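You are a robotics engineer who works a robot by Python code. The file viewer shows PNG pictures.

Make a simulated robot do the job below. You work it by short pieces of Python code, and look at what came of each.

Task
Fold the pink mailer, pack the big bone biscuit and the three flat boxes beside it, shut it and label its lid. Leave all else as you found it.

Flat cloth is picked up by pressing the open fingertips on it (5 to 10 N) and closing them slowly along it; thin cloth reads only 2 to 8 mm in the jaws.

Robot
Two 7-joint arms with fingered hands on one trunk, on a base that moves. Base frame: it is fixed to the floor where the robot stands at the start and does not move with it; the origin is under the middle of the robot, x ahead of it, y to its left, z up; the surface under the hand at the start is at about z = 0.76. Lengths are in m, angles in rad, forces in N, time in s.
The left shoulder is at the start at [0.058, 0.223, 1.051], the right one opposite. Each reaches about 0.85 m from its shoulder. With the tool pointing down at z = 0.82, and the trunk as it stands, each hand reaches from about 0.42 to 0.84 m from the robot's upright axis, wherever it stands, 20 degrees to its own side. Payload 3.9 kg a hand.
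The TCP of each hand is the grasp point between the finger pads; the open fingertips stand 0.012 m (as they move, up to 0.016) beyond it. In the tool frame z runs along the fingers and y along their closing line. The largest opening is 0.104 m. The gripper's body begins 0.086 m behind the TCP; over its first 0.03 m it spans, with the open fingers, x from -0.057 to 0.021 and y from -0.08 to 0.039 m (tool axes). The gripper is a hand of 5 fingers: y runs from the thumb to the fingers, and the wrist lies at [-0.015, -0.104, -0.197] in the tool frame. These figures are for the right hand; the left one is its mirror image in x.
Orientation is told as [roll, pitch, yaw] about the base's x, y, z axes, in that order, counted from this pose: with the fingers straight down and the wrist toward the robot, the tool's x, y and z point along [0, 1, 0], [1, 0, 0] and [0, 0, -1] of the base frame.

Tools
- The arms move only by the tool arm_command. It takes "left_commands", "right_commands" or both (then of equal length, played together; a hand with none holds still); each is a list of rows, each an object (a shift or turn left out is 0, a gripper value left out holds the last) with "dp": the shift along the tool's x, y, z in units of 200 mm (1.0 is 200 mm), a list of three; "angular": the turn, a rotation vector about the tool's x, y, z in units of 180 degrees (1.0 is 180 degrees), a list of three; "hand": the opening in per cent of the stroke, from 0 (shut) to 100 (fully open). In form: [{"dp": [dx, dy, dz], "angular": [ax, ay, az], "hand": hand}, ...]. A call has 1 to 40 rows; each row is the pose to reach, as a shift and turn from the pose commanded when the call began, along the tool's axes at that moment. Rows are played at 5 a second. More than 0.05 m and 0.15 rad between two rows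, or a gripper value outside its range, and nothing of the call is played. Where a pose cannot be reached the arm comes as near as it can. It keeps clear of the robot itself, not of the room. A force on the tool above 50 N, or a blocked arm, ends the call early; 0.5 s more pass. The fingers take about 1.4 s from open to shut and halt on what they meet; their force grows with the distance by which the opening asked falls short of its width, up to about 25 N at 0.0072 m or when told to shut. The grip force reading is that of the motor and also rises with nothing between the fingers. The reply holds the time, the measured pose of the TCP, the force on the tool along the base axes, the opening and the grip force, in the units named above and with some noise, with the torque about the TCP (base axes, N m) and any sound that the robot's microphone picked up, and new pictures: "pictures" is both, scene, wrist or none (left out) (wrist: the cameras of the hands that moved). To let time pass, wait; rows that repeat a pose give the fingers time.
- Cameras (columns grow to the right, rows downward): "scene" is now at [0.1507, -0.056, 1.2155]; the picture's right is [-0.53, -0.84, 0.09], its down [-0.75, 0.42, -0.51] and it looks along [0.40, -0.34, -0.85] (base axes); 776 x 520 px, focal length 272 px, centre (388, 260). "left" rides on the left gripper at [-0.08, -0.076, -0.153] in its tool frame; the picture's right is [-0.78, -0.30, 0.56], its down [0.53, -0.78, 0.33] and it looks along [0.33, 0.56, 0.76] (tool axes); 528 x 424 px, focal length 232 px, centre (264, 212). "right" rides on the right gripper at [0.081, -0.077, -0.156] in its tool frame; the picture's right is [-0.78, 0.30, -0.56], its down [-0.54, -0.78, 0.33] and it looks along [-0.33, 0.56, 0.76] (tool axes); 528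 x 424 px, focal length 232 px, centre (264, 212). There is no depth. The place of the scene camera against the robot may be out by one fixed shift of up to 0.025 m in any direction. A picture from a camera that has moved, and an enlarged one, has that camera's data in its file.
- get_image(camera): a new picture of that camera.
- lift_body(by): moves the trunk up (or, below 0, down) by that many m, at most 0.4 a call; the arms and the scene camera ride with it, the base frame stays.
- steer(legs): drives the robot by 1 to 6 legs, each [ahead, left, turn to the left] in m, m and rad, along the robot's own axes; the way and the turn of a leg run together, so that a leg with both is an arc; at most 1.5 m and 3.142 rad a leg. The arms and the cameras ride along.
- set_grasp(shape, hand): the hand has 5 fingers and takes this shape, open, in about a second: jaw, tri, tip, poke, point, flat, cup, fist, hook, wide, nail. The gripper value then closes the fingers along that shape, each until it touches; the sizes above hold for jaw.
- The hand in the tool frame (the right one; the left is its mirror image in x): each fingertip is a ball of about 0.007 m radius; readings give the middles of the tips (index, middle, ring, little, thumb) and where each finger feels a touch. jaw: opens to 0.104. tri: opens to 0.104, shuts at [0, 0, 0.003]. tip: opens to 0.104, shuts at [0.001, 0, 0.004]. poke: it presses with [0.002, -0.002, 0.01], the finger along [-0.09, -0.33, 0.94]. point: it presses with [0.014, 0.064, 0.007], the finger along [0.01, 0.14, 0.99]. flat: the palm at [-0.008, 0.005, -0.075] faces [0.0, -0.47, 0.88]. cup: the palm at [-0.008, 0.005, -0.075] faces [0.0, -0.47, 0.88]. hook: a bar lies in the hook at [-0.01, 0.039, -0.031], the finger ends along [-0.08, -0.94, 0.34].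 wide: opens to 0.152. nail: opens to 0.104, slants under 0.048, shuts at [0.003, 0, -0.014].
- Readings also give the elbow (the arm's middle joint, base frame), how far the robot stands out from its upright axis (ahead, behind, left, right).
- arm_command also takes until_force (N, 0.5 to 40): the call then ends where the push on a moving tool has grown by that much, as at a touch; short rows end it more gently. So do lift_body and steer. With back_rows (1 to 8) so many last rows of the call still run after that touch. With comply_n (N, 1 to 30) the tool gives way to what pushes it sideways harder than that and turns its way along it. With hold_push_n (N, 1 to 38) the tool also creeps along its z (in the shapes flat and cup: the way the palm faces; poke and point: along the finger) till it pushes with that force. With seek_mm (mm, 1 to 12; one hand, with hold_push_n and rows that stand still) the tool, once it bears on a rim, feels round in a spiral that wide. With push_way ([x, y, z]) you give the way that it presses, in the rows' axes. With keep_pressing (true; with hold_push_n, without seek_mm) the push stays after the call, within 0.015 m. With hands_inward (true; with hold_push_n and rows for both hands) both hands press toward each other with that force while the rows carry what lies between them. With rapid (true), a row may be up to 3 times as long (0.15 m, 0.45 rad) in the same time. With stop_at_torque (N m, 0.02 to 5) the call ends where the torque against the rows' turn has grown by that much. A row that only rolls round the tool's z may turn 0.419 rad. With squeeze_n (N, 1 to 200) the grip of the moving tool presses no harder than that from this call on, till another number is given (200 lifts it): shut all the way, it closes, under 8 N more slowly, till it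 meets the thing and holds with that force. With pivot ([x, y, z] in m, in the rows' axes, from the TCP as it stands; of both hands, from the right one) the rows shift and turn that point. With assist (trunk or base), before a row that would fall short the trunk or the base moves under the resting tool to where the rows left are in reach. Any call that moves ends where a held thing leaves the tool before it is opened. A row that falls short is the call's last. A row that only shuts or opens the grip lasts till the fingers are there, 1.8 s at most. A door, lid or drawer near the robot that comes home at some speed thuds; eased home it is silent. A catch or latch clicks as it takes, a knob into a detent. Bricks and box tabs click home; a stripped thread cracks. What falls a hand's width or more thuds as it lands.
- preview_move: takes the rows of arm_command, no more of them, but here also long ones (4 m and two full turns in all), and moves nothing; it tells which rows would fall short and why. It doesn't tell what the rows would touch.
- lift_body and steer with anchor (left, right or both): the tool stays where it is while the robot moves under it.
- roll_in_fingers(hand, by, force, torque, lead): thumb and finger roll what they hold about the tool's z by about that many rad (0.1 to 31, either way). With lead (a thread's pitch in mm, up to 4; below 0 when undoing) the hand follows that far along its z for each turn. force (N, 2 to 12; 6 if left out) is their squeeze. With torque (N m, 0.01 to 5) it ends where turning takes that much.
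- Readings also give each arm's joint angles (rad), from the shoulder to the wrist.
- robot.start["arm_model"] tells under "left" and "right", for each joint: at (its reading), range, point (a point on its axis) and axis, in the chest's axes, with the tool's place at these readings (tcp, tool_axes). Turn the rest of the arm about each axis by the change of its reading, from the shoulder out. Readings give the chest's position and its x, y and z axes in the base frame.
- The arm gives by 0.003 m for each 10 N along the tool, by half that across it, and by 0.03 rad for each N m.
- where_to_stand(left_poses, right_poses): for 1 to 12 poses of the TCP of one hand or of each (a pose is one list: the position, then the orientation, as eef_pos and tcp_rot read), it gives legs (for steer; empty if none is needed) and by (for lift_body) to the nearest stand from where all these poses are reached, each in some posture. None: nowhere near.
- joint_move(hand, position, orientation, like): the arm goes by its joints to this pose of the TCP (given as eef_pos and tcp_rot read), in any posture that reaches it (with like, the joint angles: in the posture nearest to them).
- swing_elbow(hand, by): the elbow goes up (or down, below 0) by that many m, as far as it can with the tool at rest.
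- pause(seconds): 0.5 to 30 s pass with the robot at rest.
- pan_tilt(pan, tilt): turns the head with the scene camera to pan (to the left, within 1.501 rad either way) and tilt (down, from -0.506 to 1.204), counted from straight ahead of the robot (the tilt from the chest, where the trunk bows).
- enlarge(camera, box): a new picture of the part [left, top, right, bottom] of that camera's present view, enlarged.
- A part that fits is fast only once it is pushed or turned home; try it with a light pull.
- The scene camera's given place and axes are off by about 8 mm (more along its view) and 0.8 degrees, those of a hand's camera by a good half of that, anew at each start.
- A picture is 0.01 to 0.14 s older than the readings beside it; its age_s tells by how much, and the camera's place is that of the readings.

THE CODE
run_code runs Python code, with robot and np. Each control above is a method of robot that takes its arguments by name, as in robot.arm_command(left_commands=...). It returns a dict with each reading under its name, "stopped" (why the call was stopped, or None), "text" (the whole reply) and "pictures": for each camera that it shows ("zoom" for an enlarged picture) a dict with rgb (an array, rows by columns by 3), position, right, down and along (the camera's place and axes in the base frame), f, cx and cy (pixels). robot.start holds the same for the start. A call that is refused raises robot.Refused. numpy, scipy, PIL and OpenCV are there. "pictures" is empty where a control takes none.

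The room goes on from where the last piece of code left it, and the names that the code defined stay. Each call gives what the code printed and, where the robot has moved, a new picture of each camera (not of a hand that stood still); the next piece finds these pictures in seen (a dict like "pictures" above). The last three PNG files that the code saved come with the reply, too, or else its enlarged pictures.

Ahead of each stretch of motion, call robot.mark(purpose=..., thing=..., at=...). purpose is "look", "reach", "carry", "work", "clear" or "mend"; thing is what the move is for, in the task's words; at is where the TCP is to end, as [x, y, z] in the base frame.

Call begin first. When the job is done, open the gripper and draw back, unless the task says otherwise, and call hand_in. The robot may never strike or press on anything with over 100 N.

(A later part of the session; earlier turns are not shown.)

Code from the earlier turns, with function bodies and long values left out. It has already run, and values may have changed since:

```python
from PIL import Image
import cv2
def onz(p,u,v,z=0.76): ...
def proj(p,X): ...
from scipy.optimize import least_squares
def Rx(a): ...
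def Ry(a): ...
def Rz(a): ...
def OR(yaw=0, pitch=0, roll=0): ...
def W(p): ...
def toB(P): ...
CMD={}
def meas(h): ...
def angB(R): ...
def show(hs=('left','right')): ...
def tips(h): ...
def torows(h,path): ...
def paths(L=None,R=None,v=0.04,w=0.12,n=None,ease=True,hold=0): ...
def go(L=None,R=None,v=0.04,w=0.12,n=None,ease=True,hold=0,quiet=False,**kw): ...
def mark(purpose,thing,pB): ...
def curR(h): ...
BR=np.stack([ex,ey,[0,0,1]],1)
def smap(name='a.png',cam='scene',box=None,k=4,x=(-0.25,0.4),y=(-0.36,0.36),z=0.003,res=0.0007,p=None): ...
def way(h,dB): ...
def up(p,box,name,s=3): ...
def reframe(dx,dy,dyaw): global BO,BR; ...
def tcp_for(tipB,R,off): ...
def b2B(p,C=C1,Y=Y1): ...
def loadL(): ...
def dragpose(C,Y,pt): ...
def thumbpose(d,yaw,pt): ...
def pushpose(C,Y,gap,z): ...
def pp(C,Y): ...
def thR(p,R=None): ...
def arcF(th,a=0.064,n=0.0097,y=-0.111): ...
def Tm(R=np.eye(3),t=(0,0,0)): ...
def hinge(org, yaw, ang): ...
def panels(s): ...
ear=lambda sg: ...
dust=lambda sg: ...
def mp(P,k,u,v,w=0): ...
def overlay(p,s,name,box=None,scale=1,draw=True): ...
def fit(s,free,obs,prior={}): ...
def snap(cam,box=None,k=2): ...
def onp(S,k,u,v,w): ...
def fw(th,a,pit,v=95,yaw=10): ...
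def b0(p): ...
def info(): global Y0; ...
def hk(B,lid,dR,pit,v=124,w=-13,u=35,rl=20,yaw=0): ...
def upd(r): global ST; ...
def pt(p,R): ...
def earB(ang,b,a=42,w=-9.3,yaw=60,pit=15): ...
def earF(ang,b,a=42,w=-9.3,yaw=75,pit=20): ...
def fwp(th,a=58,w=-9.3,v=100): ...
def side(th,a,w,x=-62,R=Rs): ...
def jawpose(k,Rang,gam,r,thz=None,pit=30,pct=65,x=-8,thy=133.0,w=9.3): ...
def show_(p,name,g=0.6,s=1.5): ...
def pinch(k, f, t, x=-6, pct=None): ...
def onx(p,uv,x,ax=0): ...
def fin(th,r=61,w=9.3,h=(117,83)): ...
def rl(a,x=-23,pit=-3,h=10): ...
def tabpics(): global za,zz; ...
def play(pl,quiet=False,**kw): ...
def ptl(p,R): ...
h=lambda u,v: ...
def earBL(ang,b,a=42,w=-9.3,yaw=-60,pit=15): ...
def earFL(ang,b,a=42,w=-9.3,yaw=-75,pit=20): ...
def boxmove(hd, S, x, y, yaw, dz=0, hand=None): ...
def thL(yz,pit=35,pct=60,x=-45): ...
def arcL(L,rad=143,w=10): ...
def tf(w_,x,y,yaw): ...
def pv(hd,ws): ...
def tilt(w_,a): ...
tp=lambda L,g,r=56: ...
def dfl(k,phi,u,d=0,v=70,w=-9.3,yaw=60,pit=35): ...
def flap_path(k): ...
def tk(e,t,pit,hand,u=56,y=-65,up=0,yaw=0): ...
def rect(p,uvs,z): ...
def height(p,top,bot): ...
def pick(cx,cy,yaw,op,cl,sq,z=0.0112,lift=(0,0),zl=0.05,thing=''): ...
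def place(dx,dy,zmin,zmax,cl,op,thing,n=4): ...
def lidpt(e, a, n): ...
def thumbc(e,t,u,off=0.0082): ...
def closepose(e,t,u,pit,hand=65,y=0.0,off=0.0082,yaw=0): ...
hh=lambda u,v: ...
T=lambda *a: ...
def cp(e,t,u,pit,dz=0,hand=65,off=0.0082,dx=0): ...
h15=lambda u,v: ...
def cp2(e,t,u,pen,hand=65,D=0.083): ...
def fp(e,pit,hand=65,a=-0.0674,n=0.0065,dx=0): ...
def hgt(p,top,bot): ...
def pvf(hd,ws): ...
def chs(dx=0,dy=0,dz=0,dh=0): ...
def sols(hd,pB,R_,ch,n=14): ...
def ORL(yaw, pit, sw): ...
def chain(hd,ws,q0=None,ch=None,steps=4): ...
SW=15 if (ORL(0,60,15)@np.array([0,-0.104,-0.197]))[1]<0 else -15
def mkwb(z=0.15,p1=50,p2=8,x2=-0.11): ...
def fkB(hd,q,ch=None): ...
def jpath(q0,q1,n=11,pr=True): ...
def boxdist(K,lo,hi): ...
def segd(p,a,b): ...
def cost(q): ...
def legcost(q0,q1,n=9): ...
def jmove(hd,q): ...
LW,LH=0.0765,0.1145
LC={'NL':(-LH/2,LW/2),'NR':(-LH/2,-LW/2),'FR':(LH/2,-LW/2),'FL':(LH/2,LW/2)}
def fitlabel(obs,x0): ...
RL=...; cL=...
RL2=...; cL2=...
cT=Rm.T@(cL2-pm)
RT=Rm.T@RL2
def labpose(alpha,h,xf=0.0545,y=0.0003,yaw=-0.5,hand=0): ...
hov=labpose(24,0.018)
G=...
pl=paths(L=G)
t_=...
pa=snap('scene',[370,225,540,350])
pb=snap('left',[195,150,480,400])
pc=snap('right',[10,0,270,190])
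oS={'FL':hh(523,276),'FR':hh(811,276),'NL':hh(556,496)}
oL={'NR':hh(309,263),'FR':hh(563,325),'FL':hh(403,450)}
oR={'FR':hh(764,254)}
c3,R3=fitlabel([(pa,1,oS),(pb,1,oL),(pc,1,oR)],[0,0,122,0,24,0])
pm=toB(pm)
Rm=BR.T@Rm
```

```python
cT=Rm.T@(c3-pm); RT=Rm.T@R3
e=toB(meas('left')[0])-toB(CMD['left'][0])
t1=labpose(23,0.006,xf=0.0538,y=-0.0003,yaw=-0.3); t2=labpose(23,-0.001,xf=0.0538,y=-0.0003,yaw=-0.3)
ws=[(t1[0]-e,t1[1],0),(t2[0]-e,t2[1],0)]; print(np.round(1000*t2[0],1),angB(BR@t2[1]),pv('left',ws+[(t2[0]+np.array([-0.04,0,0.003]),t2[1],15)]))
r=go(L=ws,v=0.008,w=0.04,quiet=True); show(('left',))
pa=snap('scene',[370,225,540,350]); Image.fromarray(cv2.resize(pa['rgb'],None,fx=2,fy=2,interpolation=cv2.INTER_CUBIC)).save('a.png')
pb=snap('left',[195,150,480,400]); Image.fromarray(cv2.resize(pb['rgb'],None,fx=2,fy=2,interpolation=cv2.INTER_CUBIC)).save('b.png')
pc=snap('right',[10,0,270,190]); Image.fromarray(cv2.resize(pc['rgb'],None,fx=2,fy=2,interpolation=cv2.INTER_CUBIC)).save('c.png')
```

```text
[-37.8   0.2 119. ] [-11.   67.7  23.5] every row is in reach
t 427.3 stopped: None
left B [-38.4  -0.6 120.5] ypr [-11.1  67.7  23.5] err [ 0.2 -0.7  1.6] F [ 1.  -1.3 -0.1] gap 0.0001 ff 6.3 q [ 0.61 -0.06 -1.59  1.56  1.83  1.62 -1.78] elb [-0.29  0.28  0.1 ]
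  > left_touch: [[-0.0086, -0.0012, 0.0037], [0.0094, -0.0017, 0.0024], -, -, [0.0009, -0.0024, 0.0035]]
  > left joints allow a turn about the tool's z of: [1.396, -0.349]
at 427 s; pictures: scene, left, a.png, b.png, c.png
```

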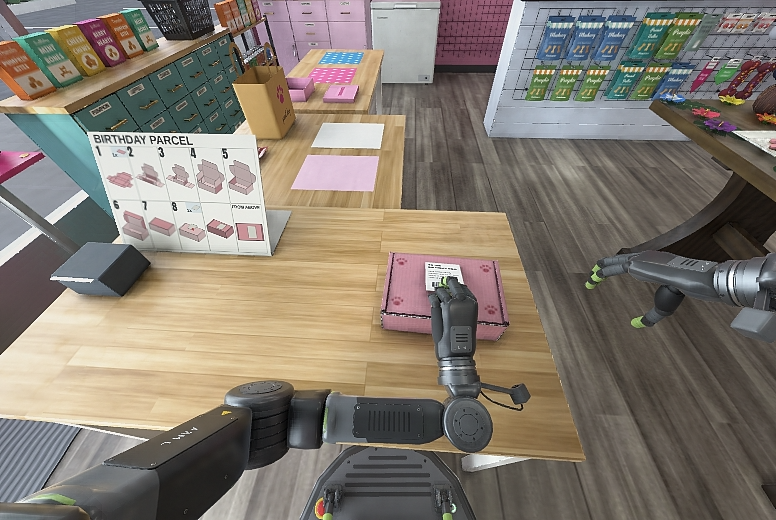

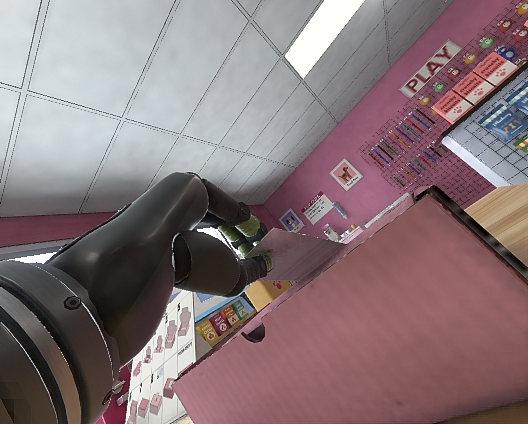

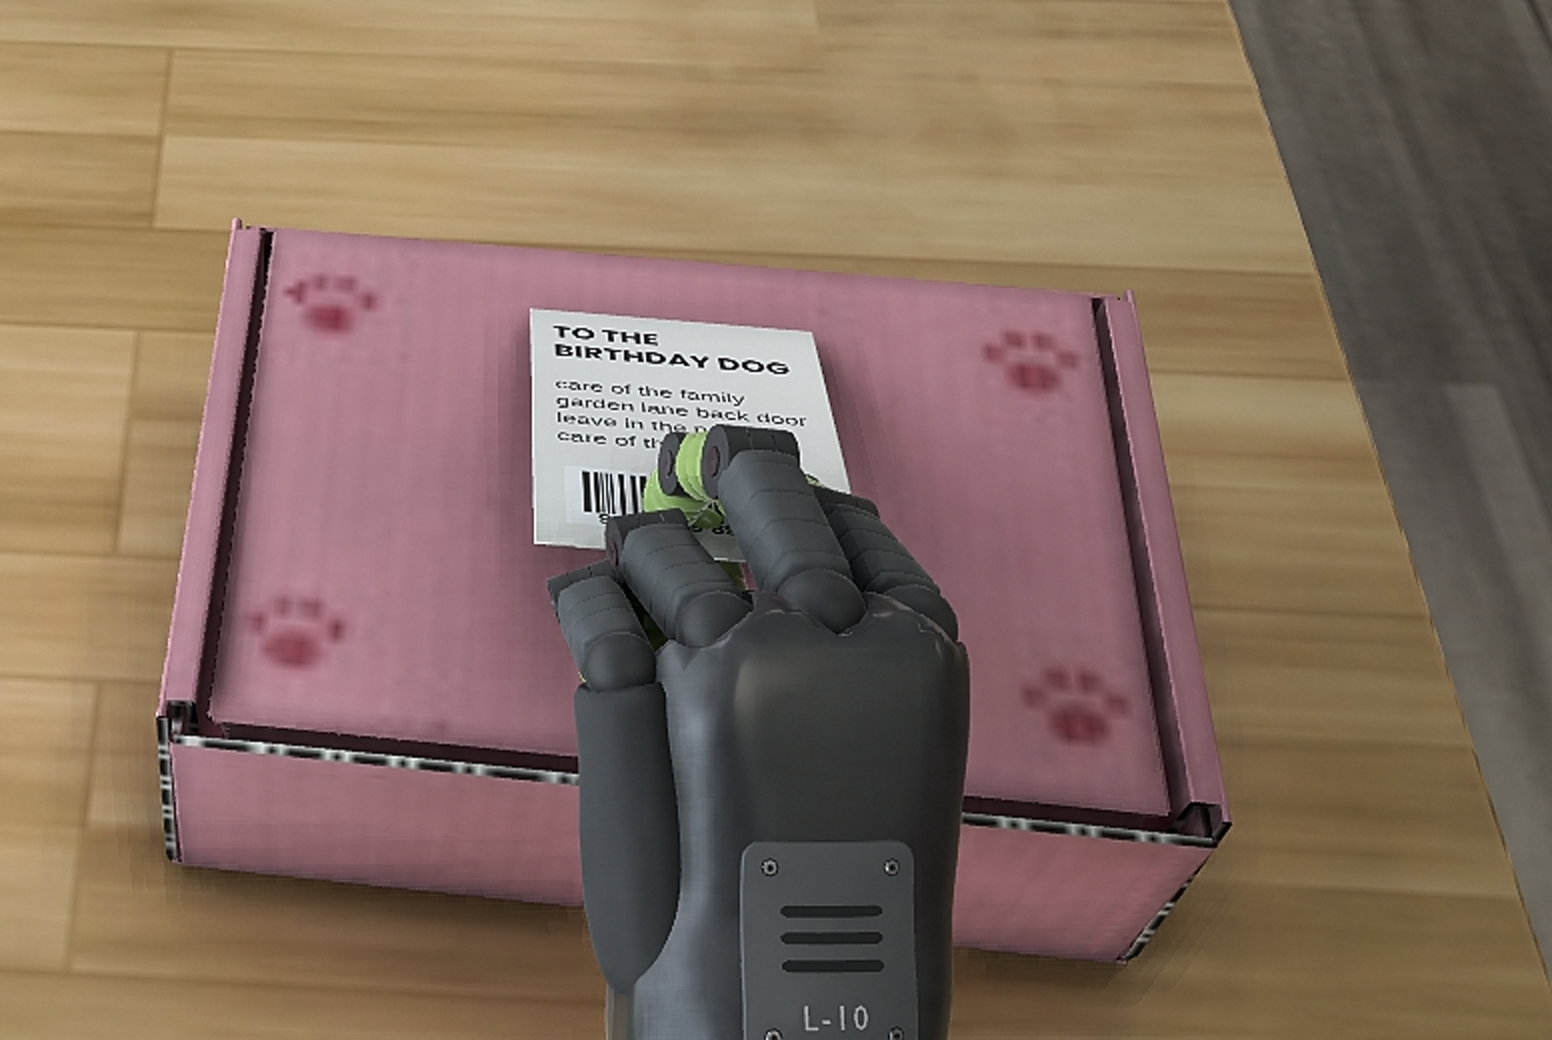

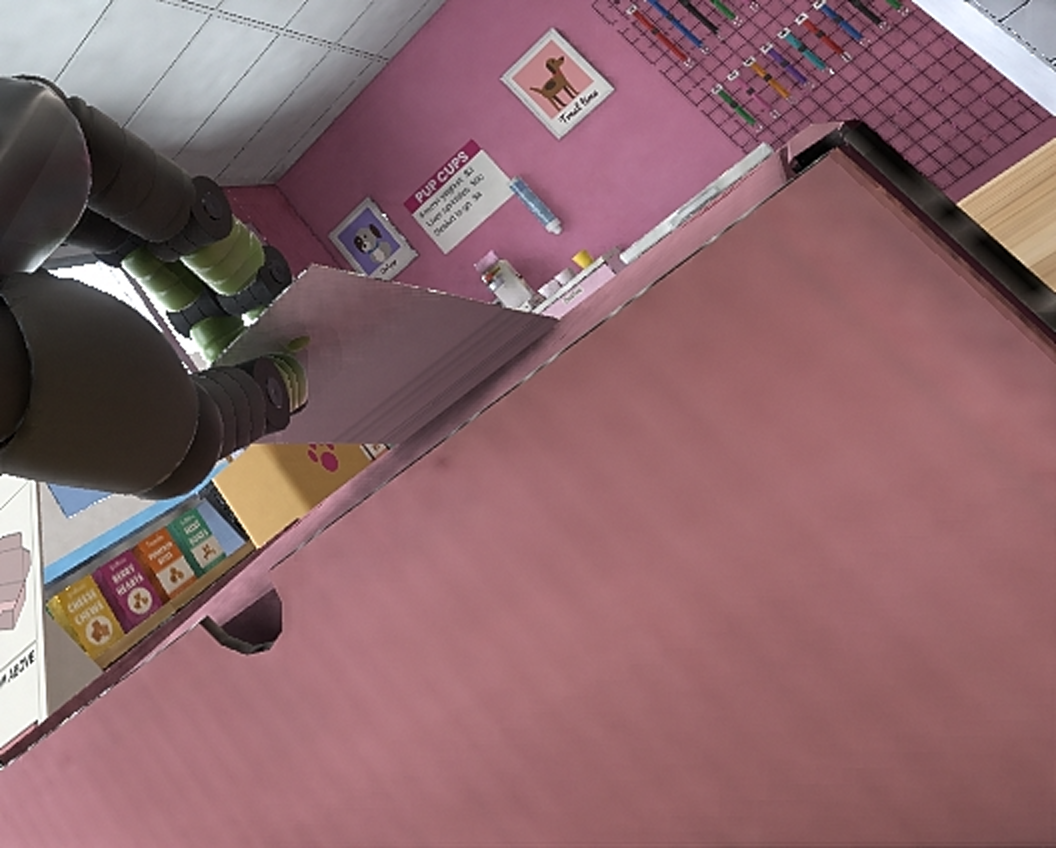

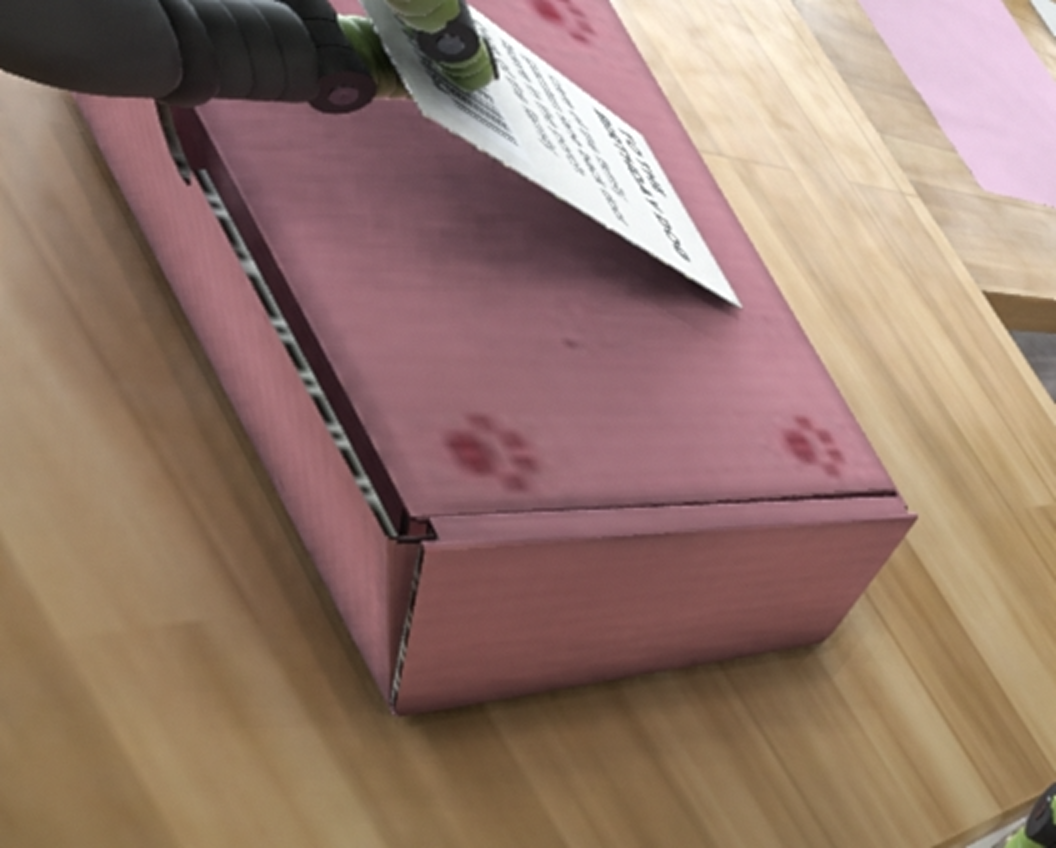

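```python
for nm,uv in [('FL',hh(530,309)),('FR',hh(812,332))]: print(nm,np.round(1000*toB(onz(pa,*uv,0.8415)),1))
c0=toB(CMD['left'][0]); R_=curR('left')
mark('clear','label',c0+np.array([-0.04,0,0.003]))
r=go(L=[(c0,R_,16)],n=1,quiet=True); show(('left',)); print(tips('left'))
pa=snap('scene',[370,225,540,350]); Image.fromarray(cv2.resize(pa['rgb'],None,fx=2,fy=2,interpolation=cv2.INTER_CUBIC)).save('a.png')
pc=snap('right',[10,0,270,190]); Image.fromarray(cv2.resize(pc['rgb'],None,fx=2,fy=2,interpolation=cv2.INTER_CUBIC)).save('c.png')
```

```text
FL [52.8 40.7 81.5]
FR [ 52.5 -35.4  81.5]
t 428.9 stopped: None
left B [-38.4  -0.4 120.5] ypr [-11.   67.6  23.5] err [ 0.2 -0.5  1.6] F [-0.1  0.3  0. ] gap 0.0169 ff 0.0 q [ 0.61 -0.06 -1.59  1.56  1.84  1.62 -1.78] elb [-0.29  0.28  0.1 ]
  > left_mean force: [0.12, 0.07, -0.01]
  > right_mean force: [0.09, -0.2, 0.22]
  > left joints allow a turn about the tool's z of: [1.396, -0.349]
[[ -27.8   -9.7  131.3]
 [ -30.8    8.2  134. ]
 [ -97.6   11.4  139.6]
 [-107.1   21.7  140.8]
 [ -41.9    1.2  104.2]]
at 429 s; pictures: scene, left, a.png, c.png
```

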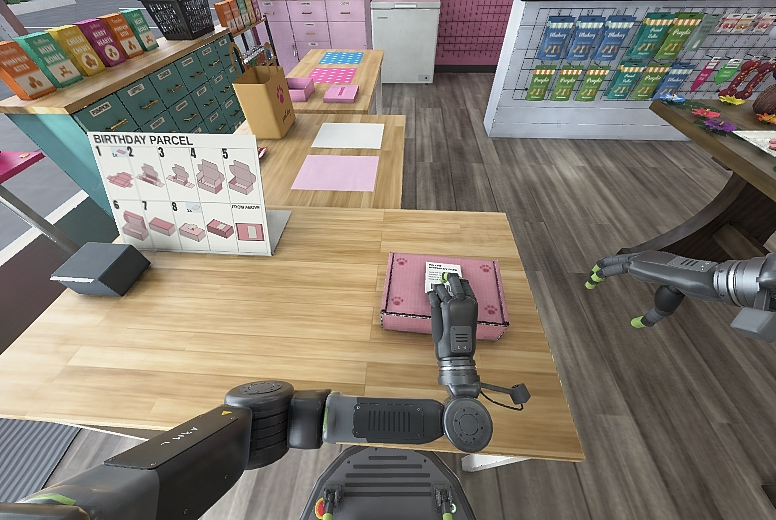

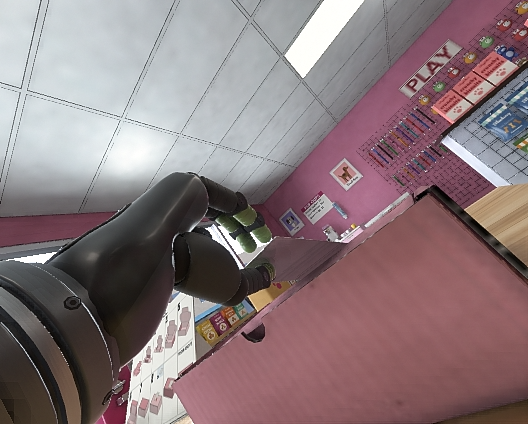

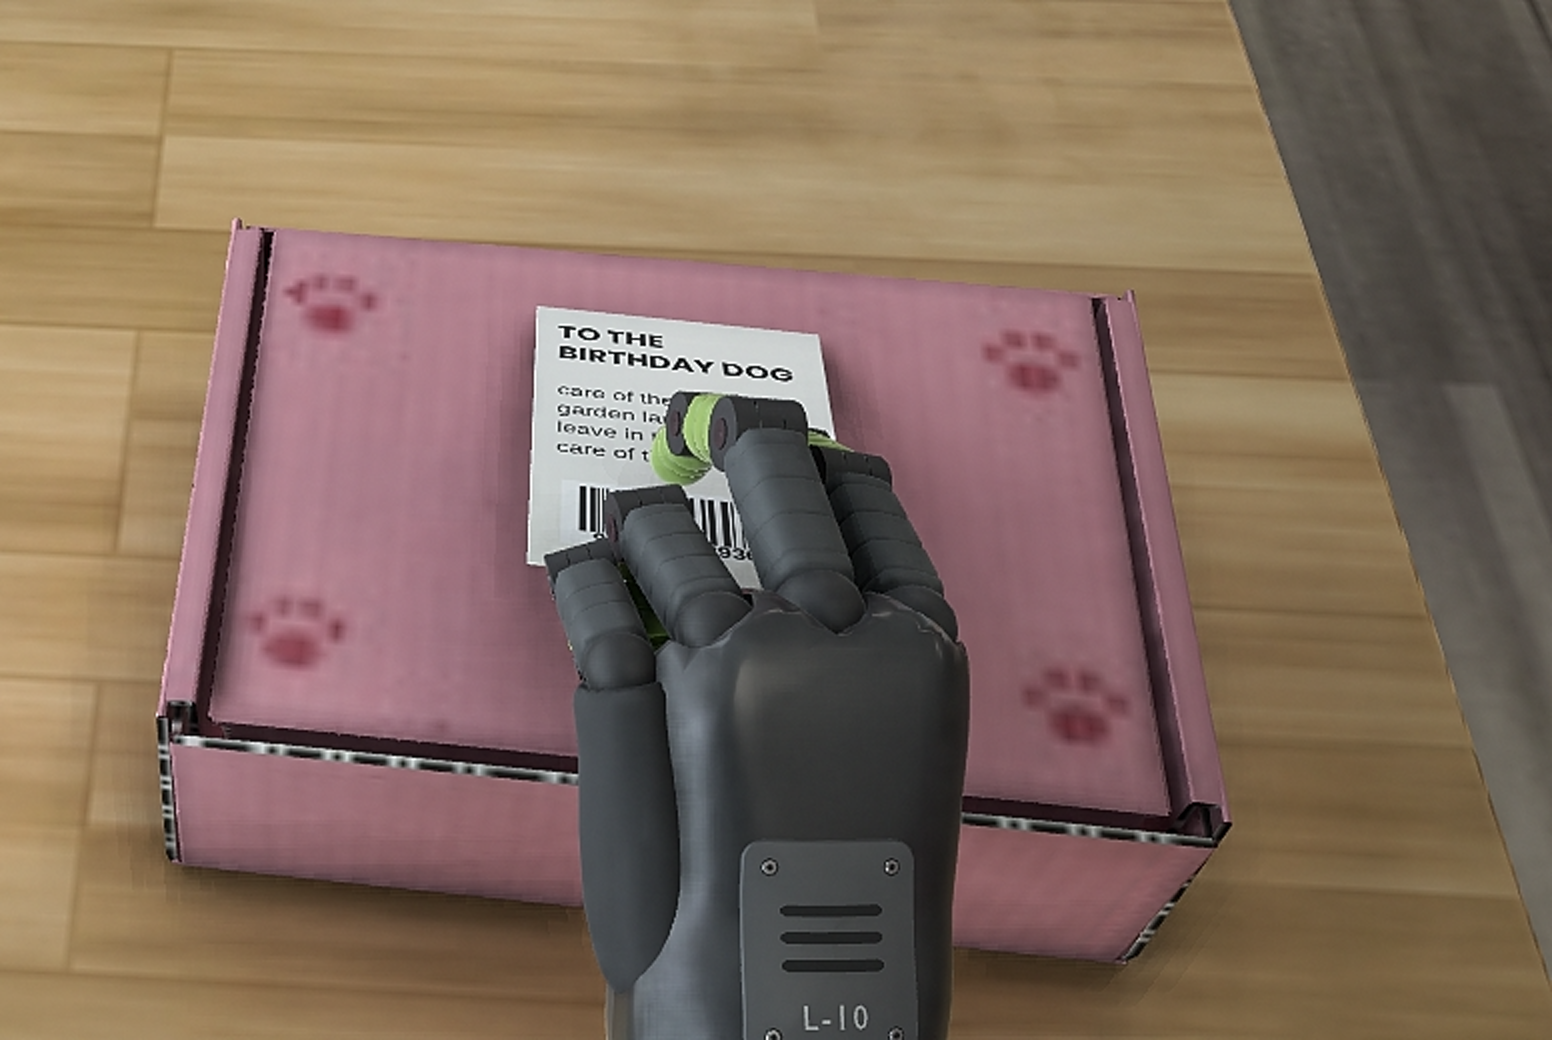

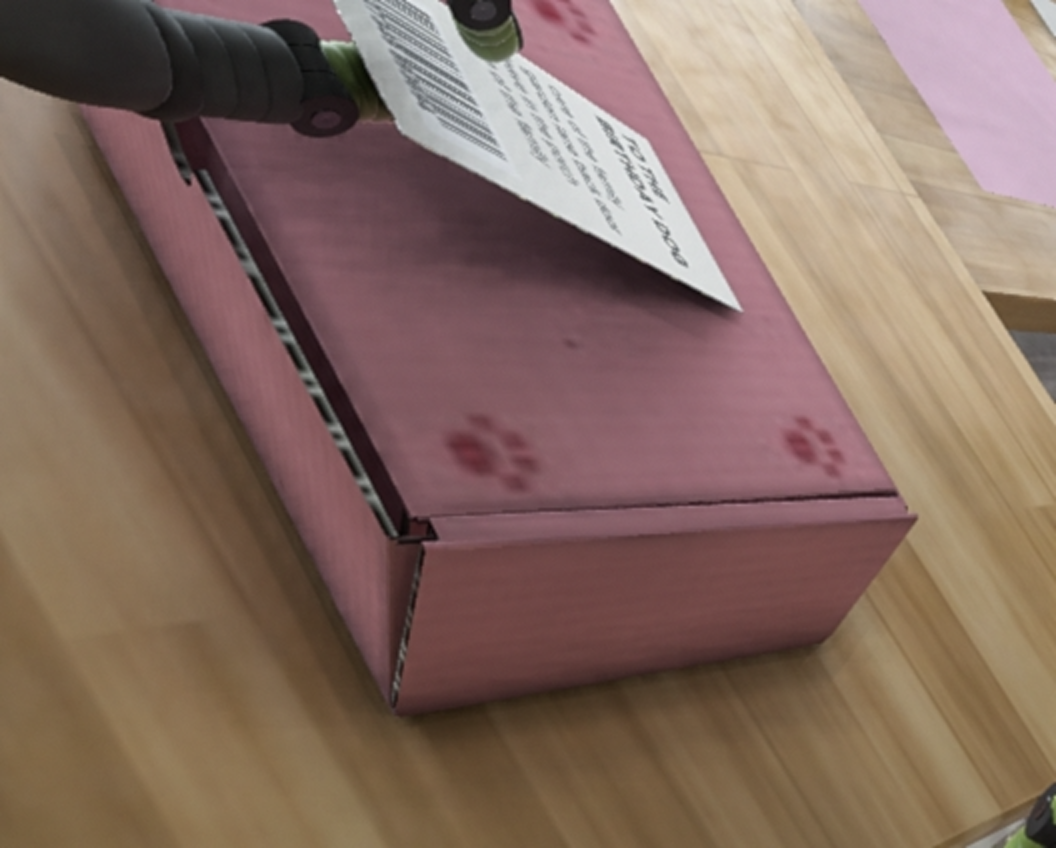

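```python
c0=toB(CMD['left'][0]); R_=curR('left')
r=go(L=[(c0+np.array([-0.009,0,0.003]),R_,16)],n=2,ease=False,quiet=True); show(('left',)); print(tips('left'))
pa=snap('scene',[370,225,540,350]); Image.fromarray(cv2.resize(pa['rgb'],None,fx=2,fy=2,interpolation=cv2.INTER_CUBIC)).save('a.png')
pc=snap('right',[10,0,270,190]); Image.fromarray(cv2.resize(pc['rgb'],None,fx=2,fy=2,interpolation=cv2.INTER_CUBIC)).save('c.png')
```

```text
t 429.8 stopped: None
left B [-46.8  -1.2 121.6] ypr [-11.1  67.6  23.5] err [ 0.7 -1.3 -0.3] F [-0.4 -0.4  0.2] gap 0.0172 ff 0.0 q [ 0.6  -0.05 -1.59  1.58  1.82  1.64 -1.8 ] elb [-0.3   0.28  0.1 ]
  > left joints allow a turn about the tool's z of: [1.396, -0.349]
[[ -36.3  -10.5  132.4]
 [ -38.7    7.1  136.4]
 [-105.2   10.5  137.7]
 [-112.7   19.6  141.4]
 [ -50.3    0.4  105.3]]
at 430 s; pictures: scene, left, a.png, c.png
```

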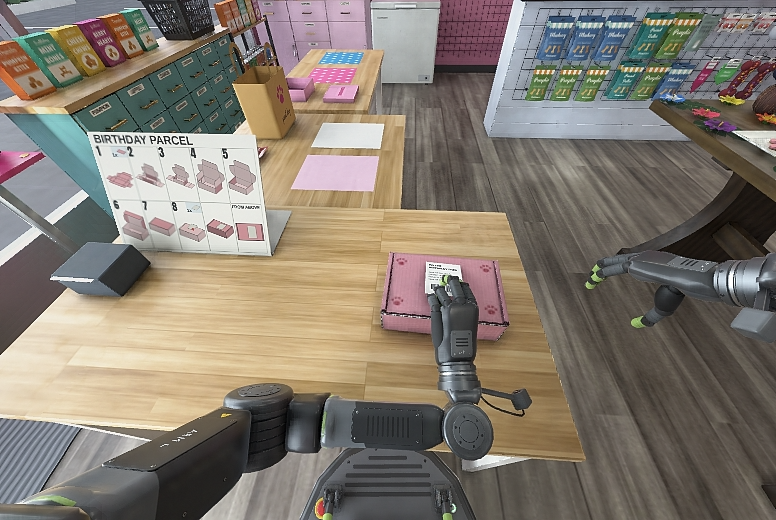

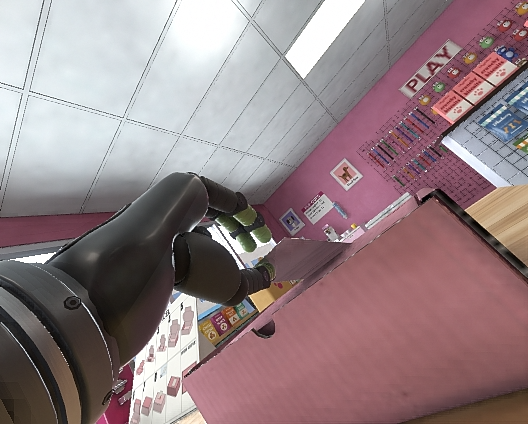

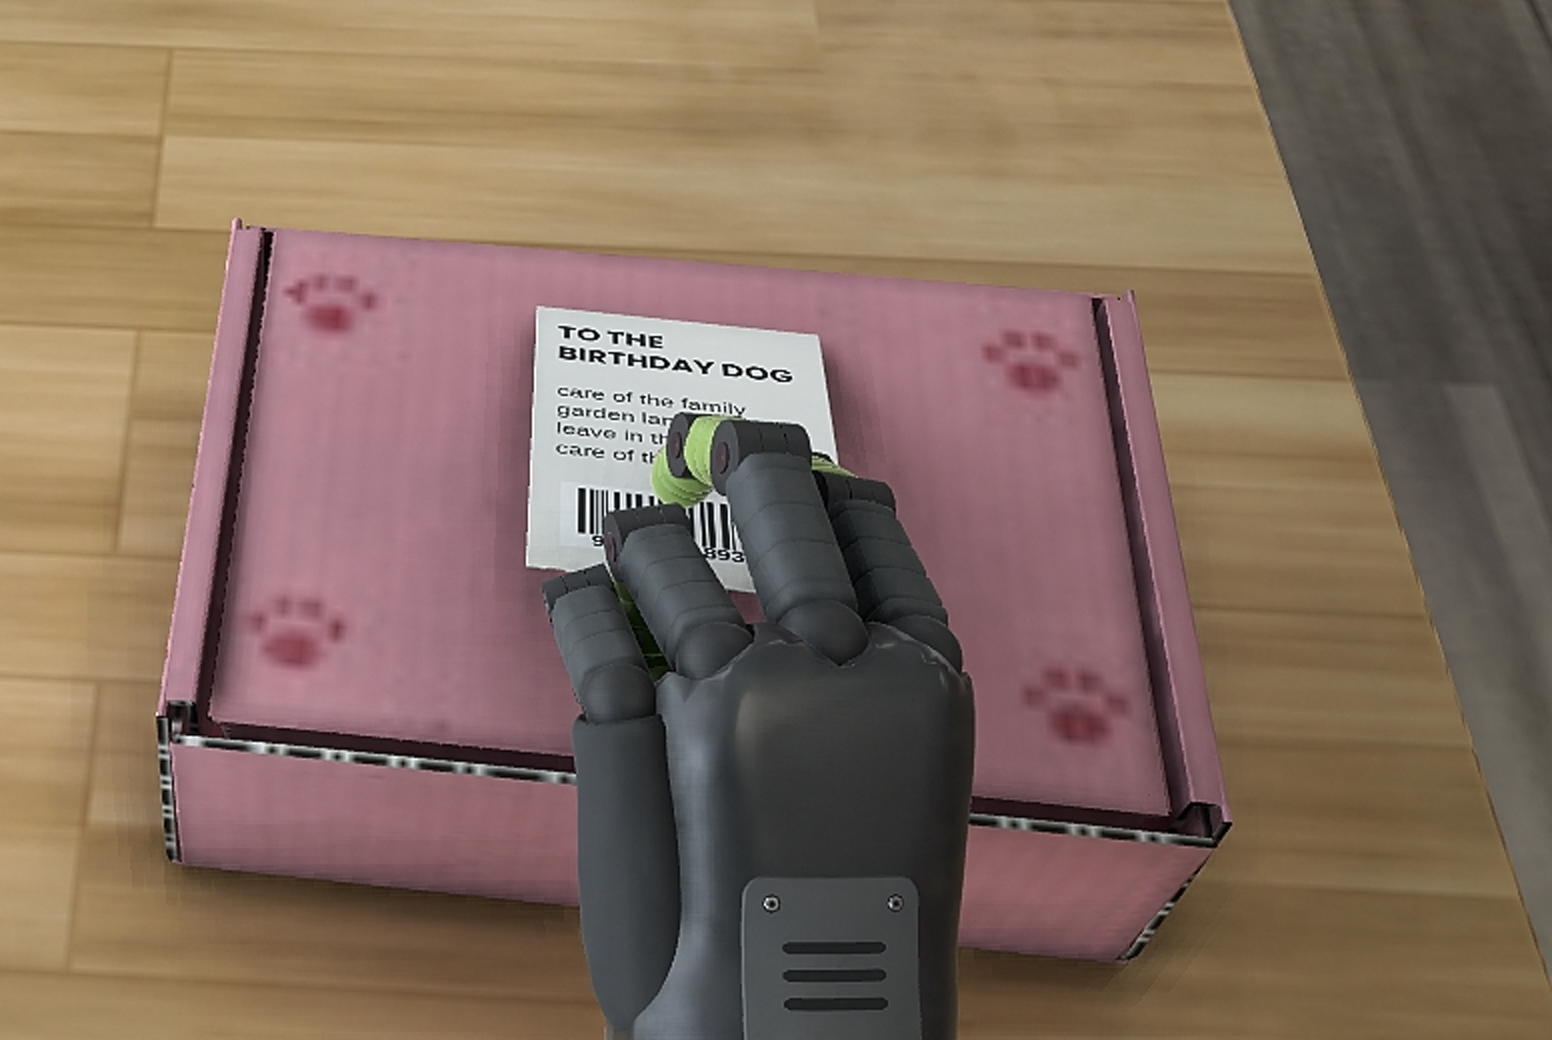

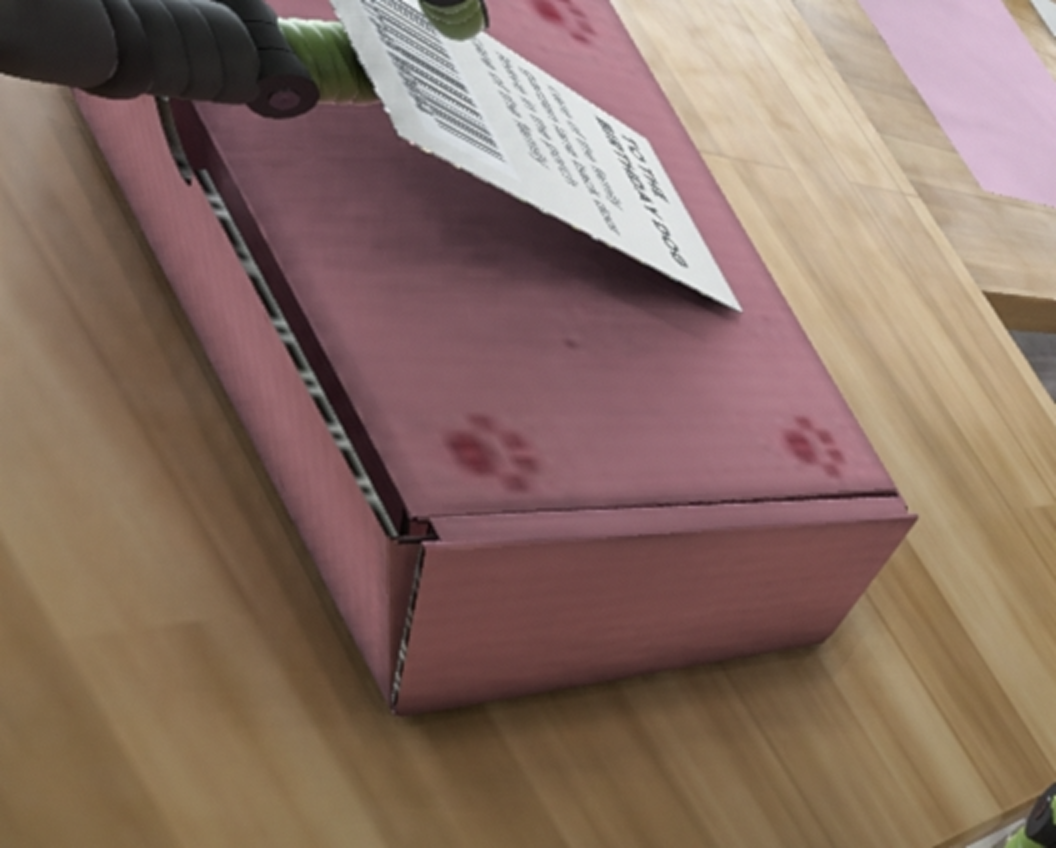

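```python
c0=toB(CMD['left'][0]); R_=curR('left')
r=go(L=[(c0+np.array([-0.007,0,-0.003]),R_,16),(c0+np.array([-0.014,0,-0.007]),R_,16),(c0+np.array([-0.024,0,-0.008]),R_,16),(c0+np.array([-0.042,0.004,-0.004]),R_,16)],n=8,quiet=True); show(('left',)); print(tips('left'))
pa=snap('scene',[370,225,540,350]); Image.fromarray(cv2.resize(pa['rgb'],None,fx=2,fy=2,interpolation=cv2.INTER_CUBIC)).save('a.png')
pc=snap('right',[10,0,270,190]); Image.fromarray(cv2.resize(pc['rgb'],None,fx=2,fy=2,interpolation=cv2.INTER_CUBIC)).save('c.png')
```

```text
t 431.7 stopped: None
left B [-89.2   2.8 117.7] ypr [-10.9  67.6  23.5] err [ 0.3 -1.2 -0.2] F [-0.3  0.8  0.3] gap 0.0172 ff 0.0 q [ 0.48 -0.03 -1.6   1.66  1.7   1.64 -1.85] elb [-0.33  0.28  0.08]
  > left joints allow a turn about the tool's z of: [1.396, -0.175]
[[ -78.6   -6.5  128.5]
 [ -81.    11.2  132.5]
 [-147.5   14.4  133.8]
 [-155.1   23.5  137.6]
 [ -92.7    4.4  101.4]]
at 432 s; pictures: scene, left, a.png, c.png
```

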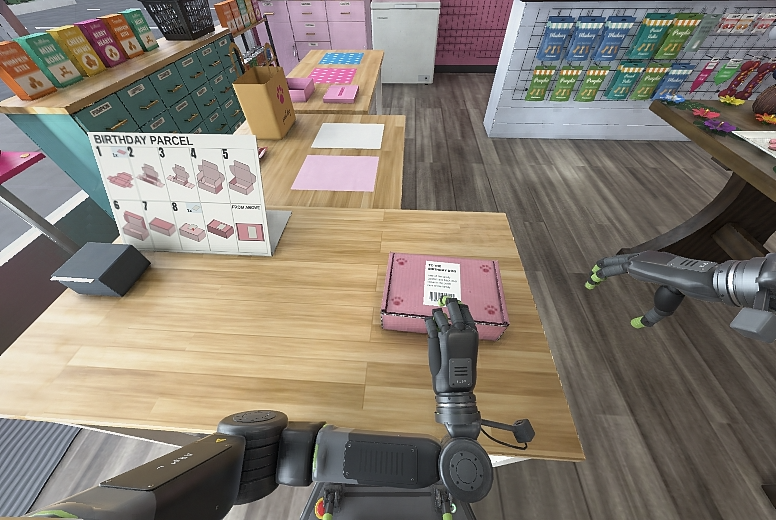

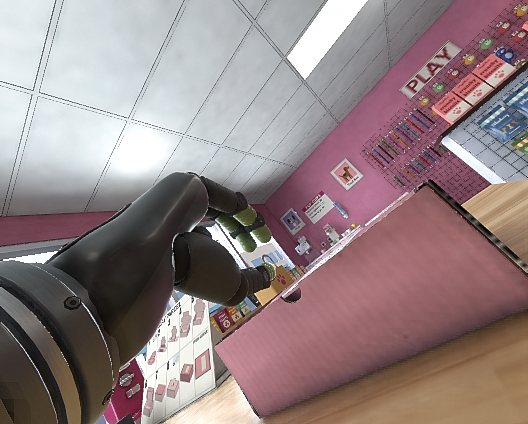

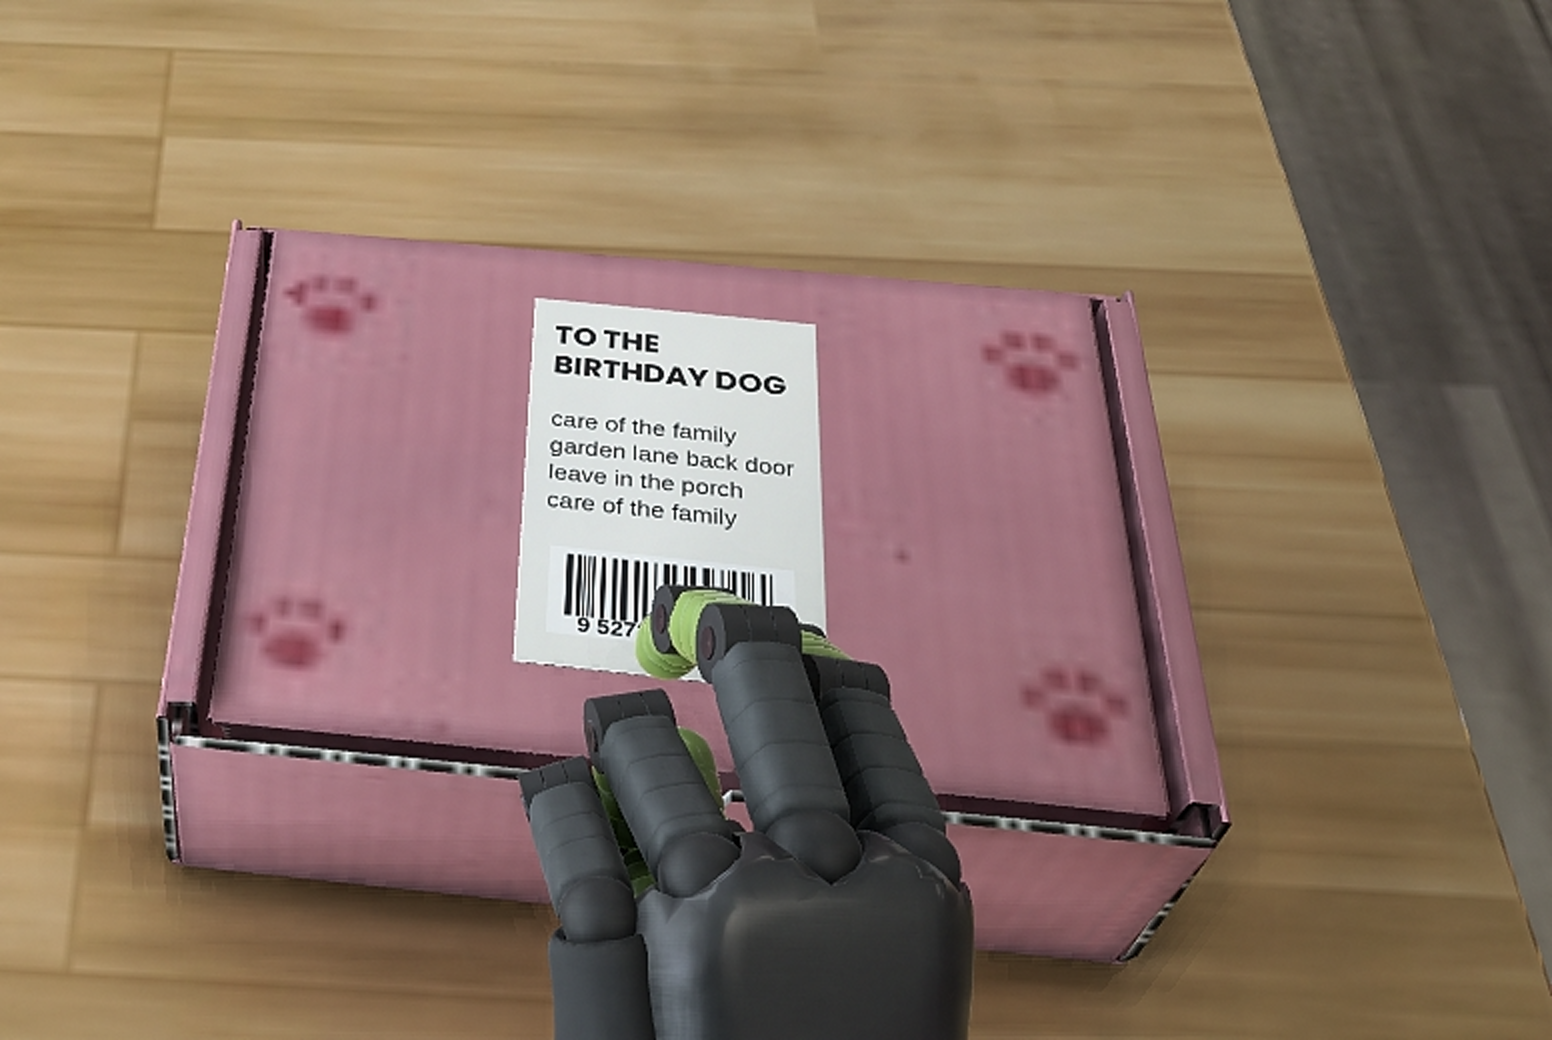

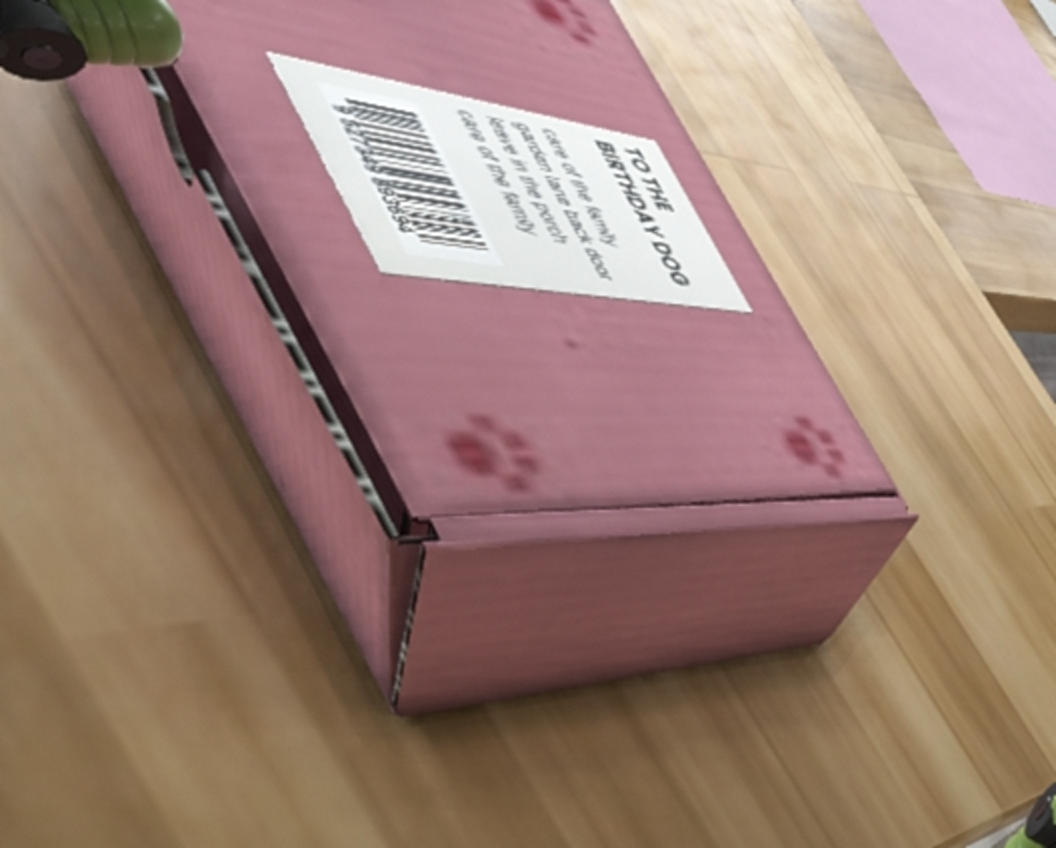

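```python
for nm,uv,z in [('FL',hh(535,298),81.5),('FR',hh(816,324),81.5),('NL',hh(513,660),79)]: print(nm,np.round(1000*toB(onz(pa,*uv,0.76+z/1000)),1))
CMD['right']=meas('right')
R_=curR('left')
wl=[((-0.092,0.04,0.145),R_,30),((-0.07,0.14,0.175),ORL(0,63,SW),70),((-0.05,0.27,0.185),ORL(0,60,SW),100)]
wr=[((-0.04,-0.20,0.145),OR(25,4),70),((-0.012,-0.06,0.135),OR(6,3),68),((-0.001,0.002,0.104),OR(0,2.5),66)]
pl=paths(L=wl,R=wr); t_=robot.preview_move(**{k+'_commands':torows(k,v) for k,v in pl.items()})['text']; print(t_[:300])
if 'short' not in t_:
    mark('reach','label',wr[-1][0])
    r=play(pl); print(tips('right'))
pa=snap('scene',[370,225,540,350]); Image.fromarray(cv2.resize(pa['rgb'],None,fx=2,fy=2,interpolation=cv2.INTER_CUBIC)).save('a.png')
pc=snap('right',[100,120,380,380]); Image.fromarray(cv2.resize(pc['rgb'],None,fx=2,fy=2,interpolation=cv2.INTER_CUBIC)).save('c.png')
```

```text
FL [57.4 39.4 81.5]
FR [ 55.9 -36.8  81.5]
NL [-56.7  41.9  79. ]
right hand would fall short: row 10 (row 10: joint 1, 2 at its end (1 is at the shoulder); short by 0.011 m and 0.017 rad; another posture of the arm reaches the last pose; with assist the robot looks for a place from which the rows are in reach)
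left fingertips at the last pose, as now bent (base f
at 432 s; pictures: scene, a.png, c.png
```

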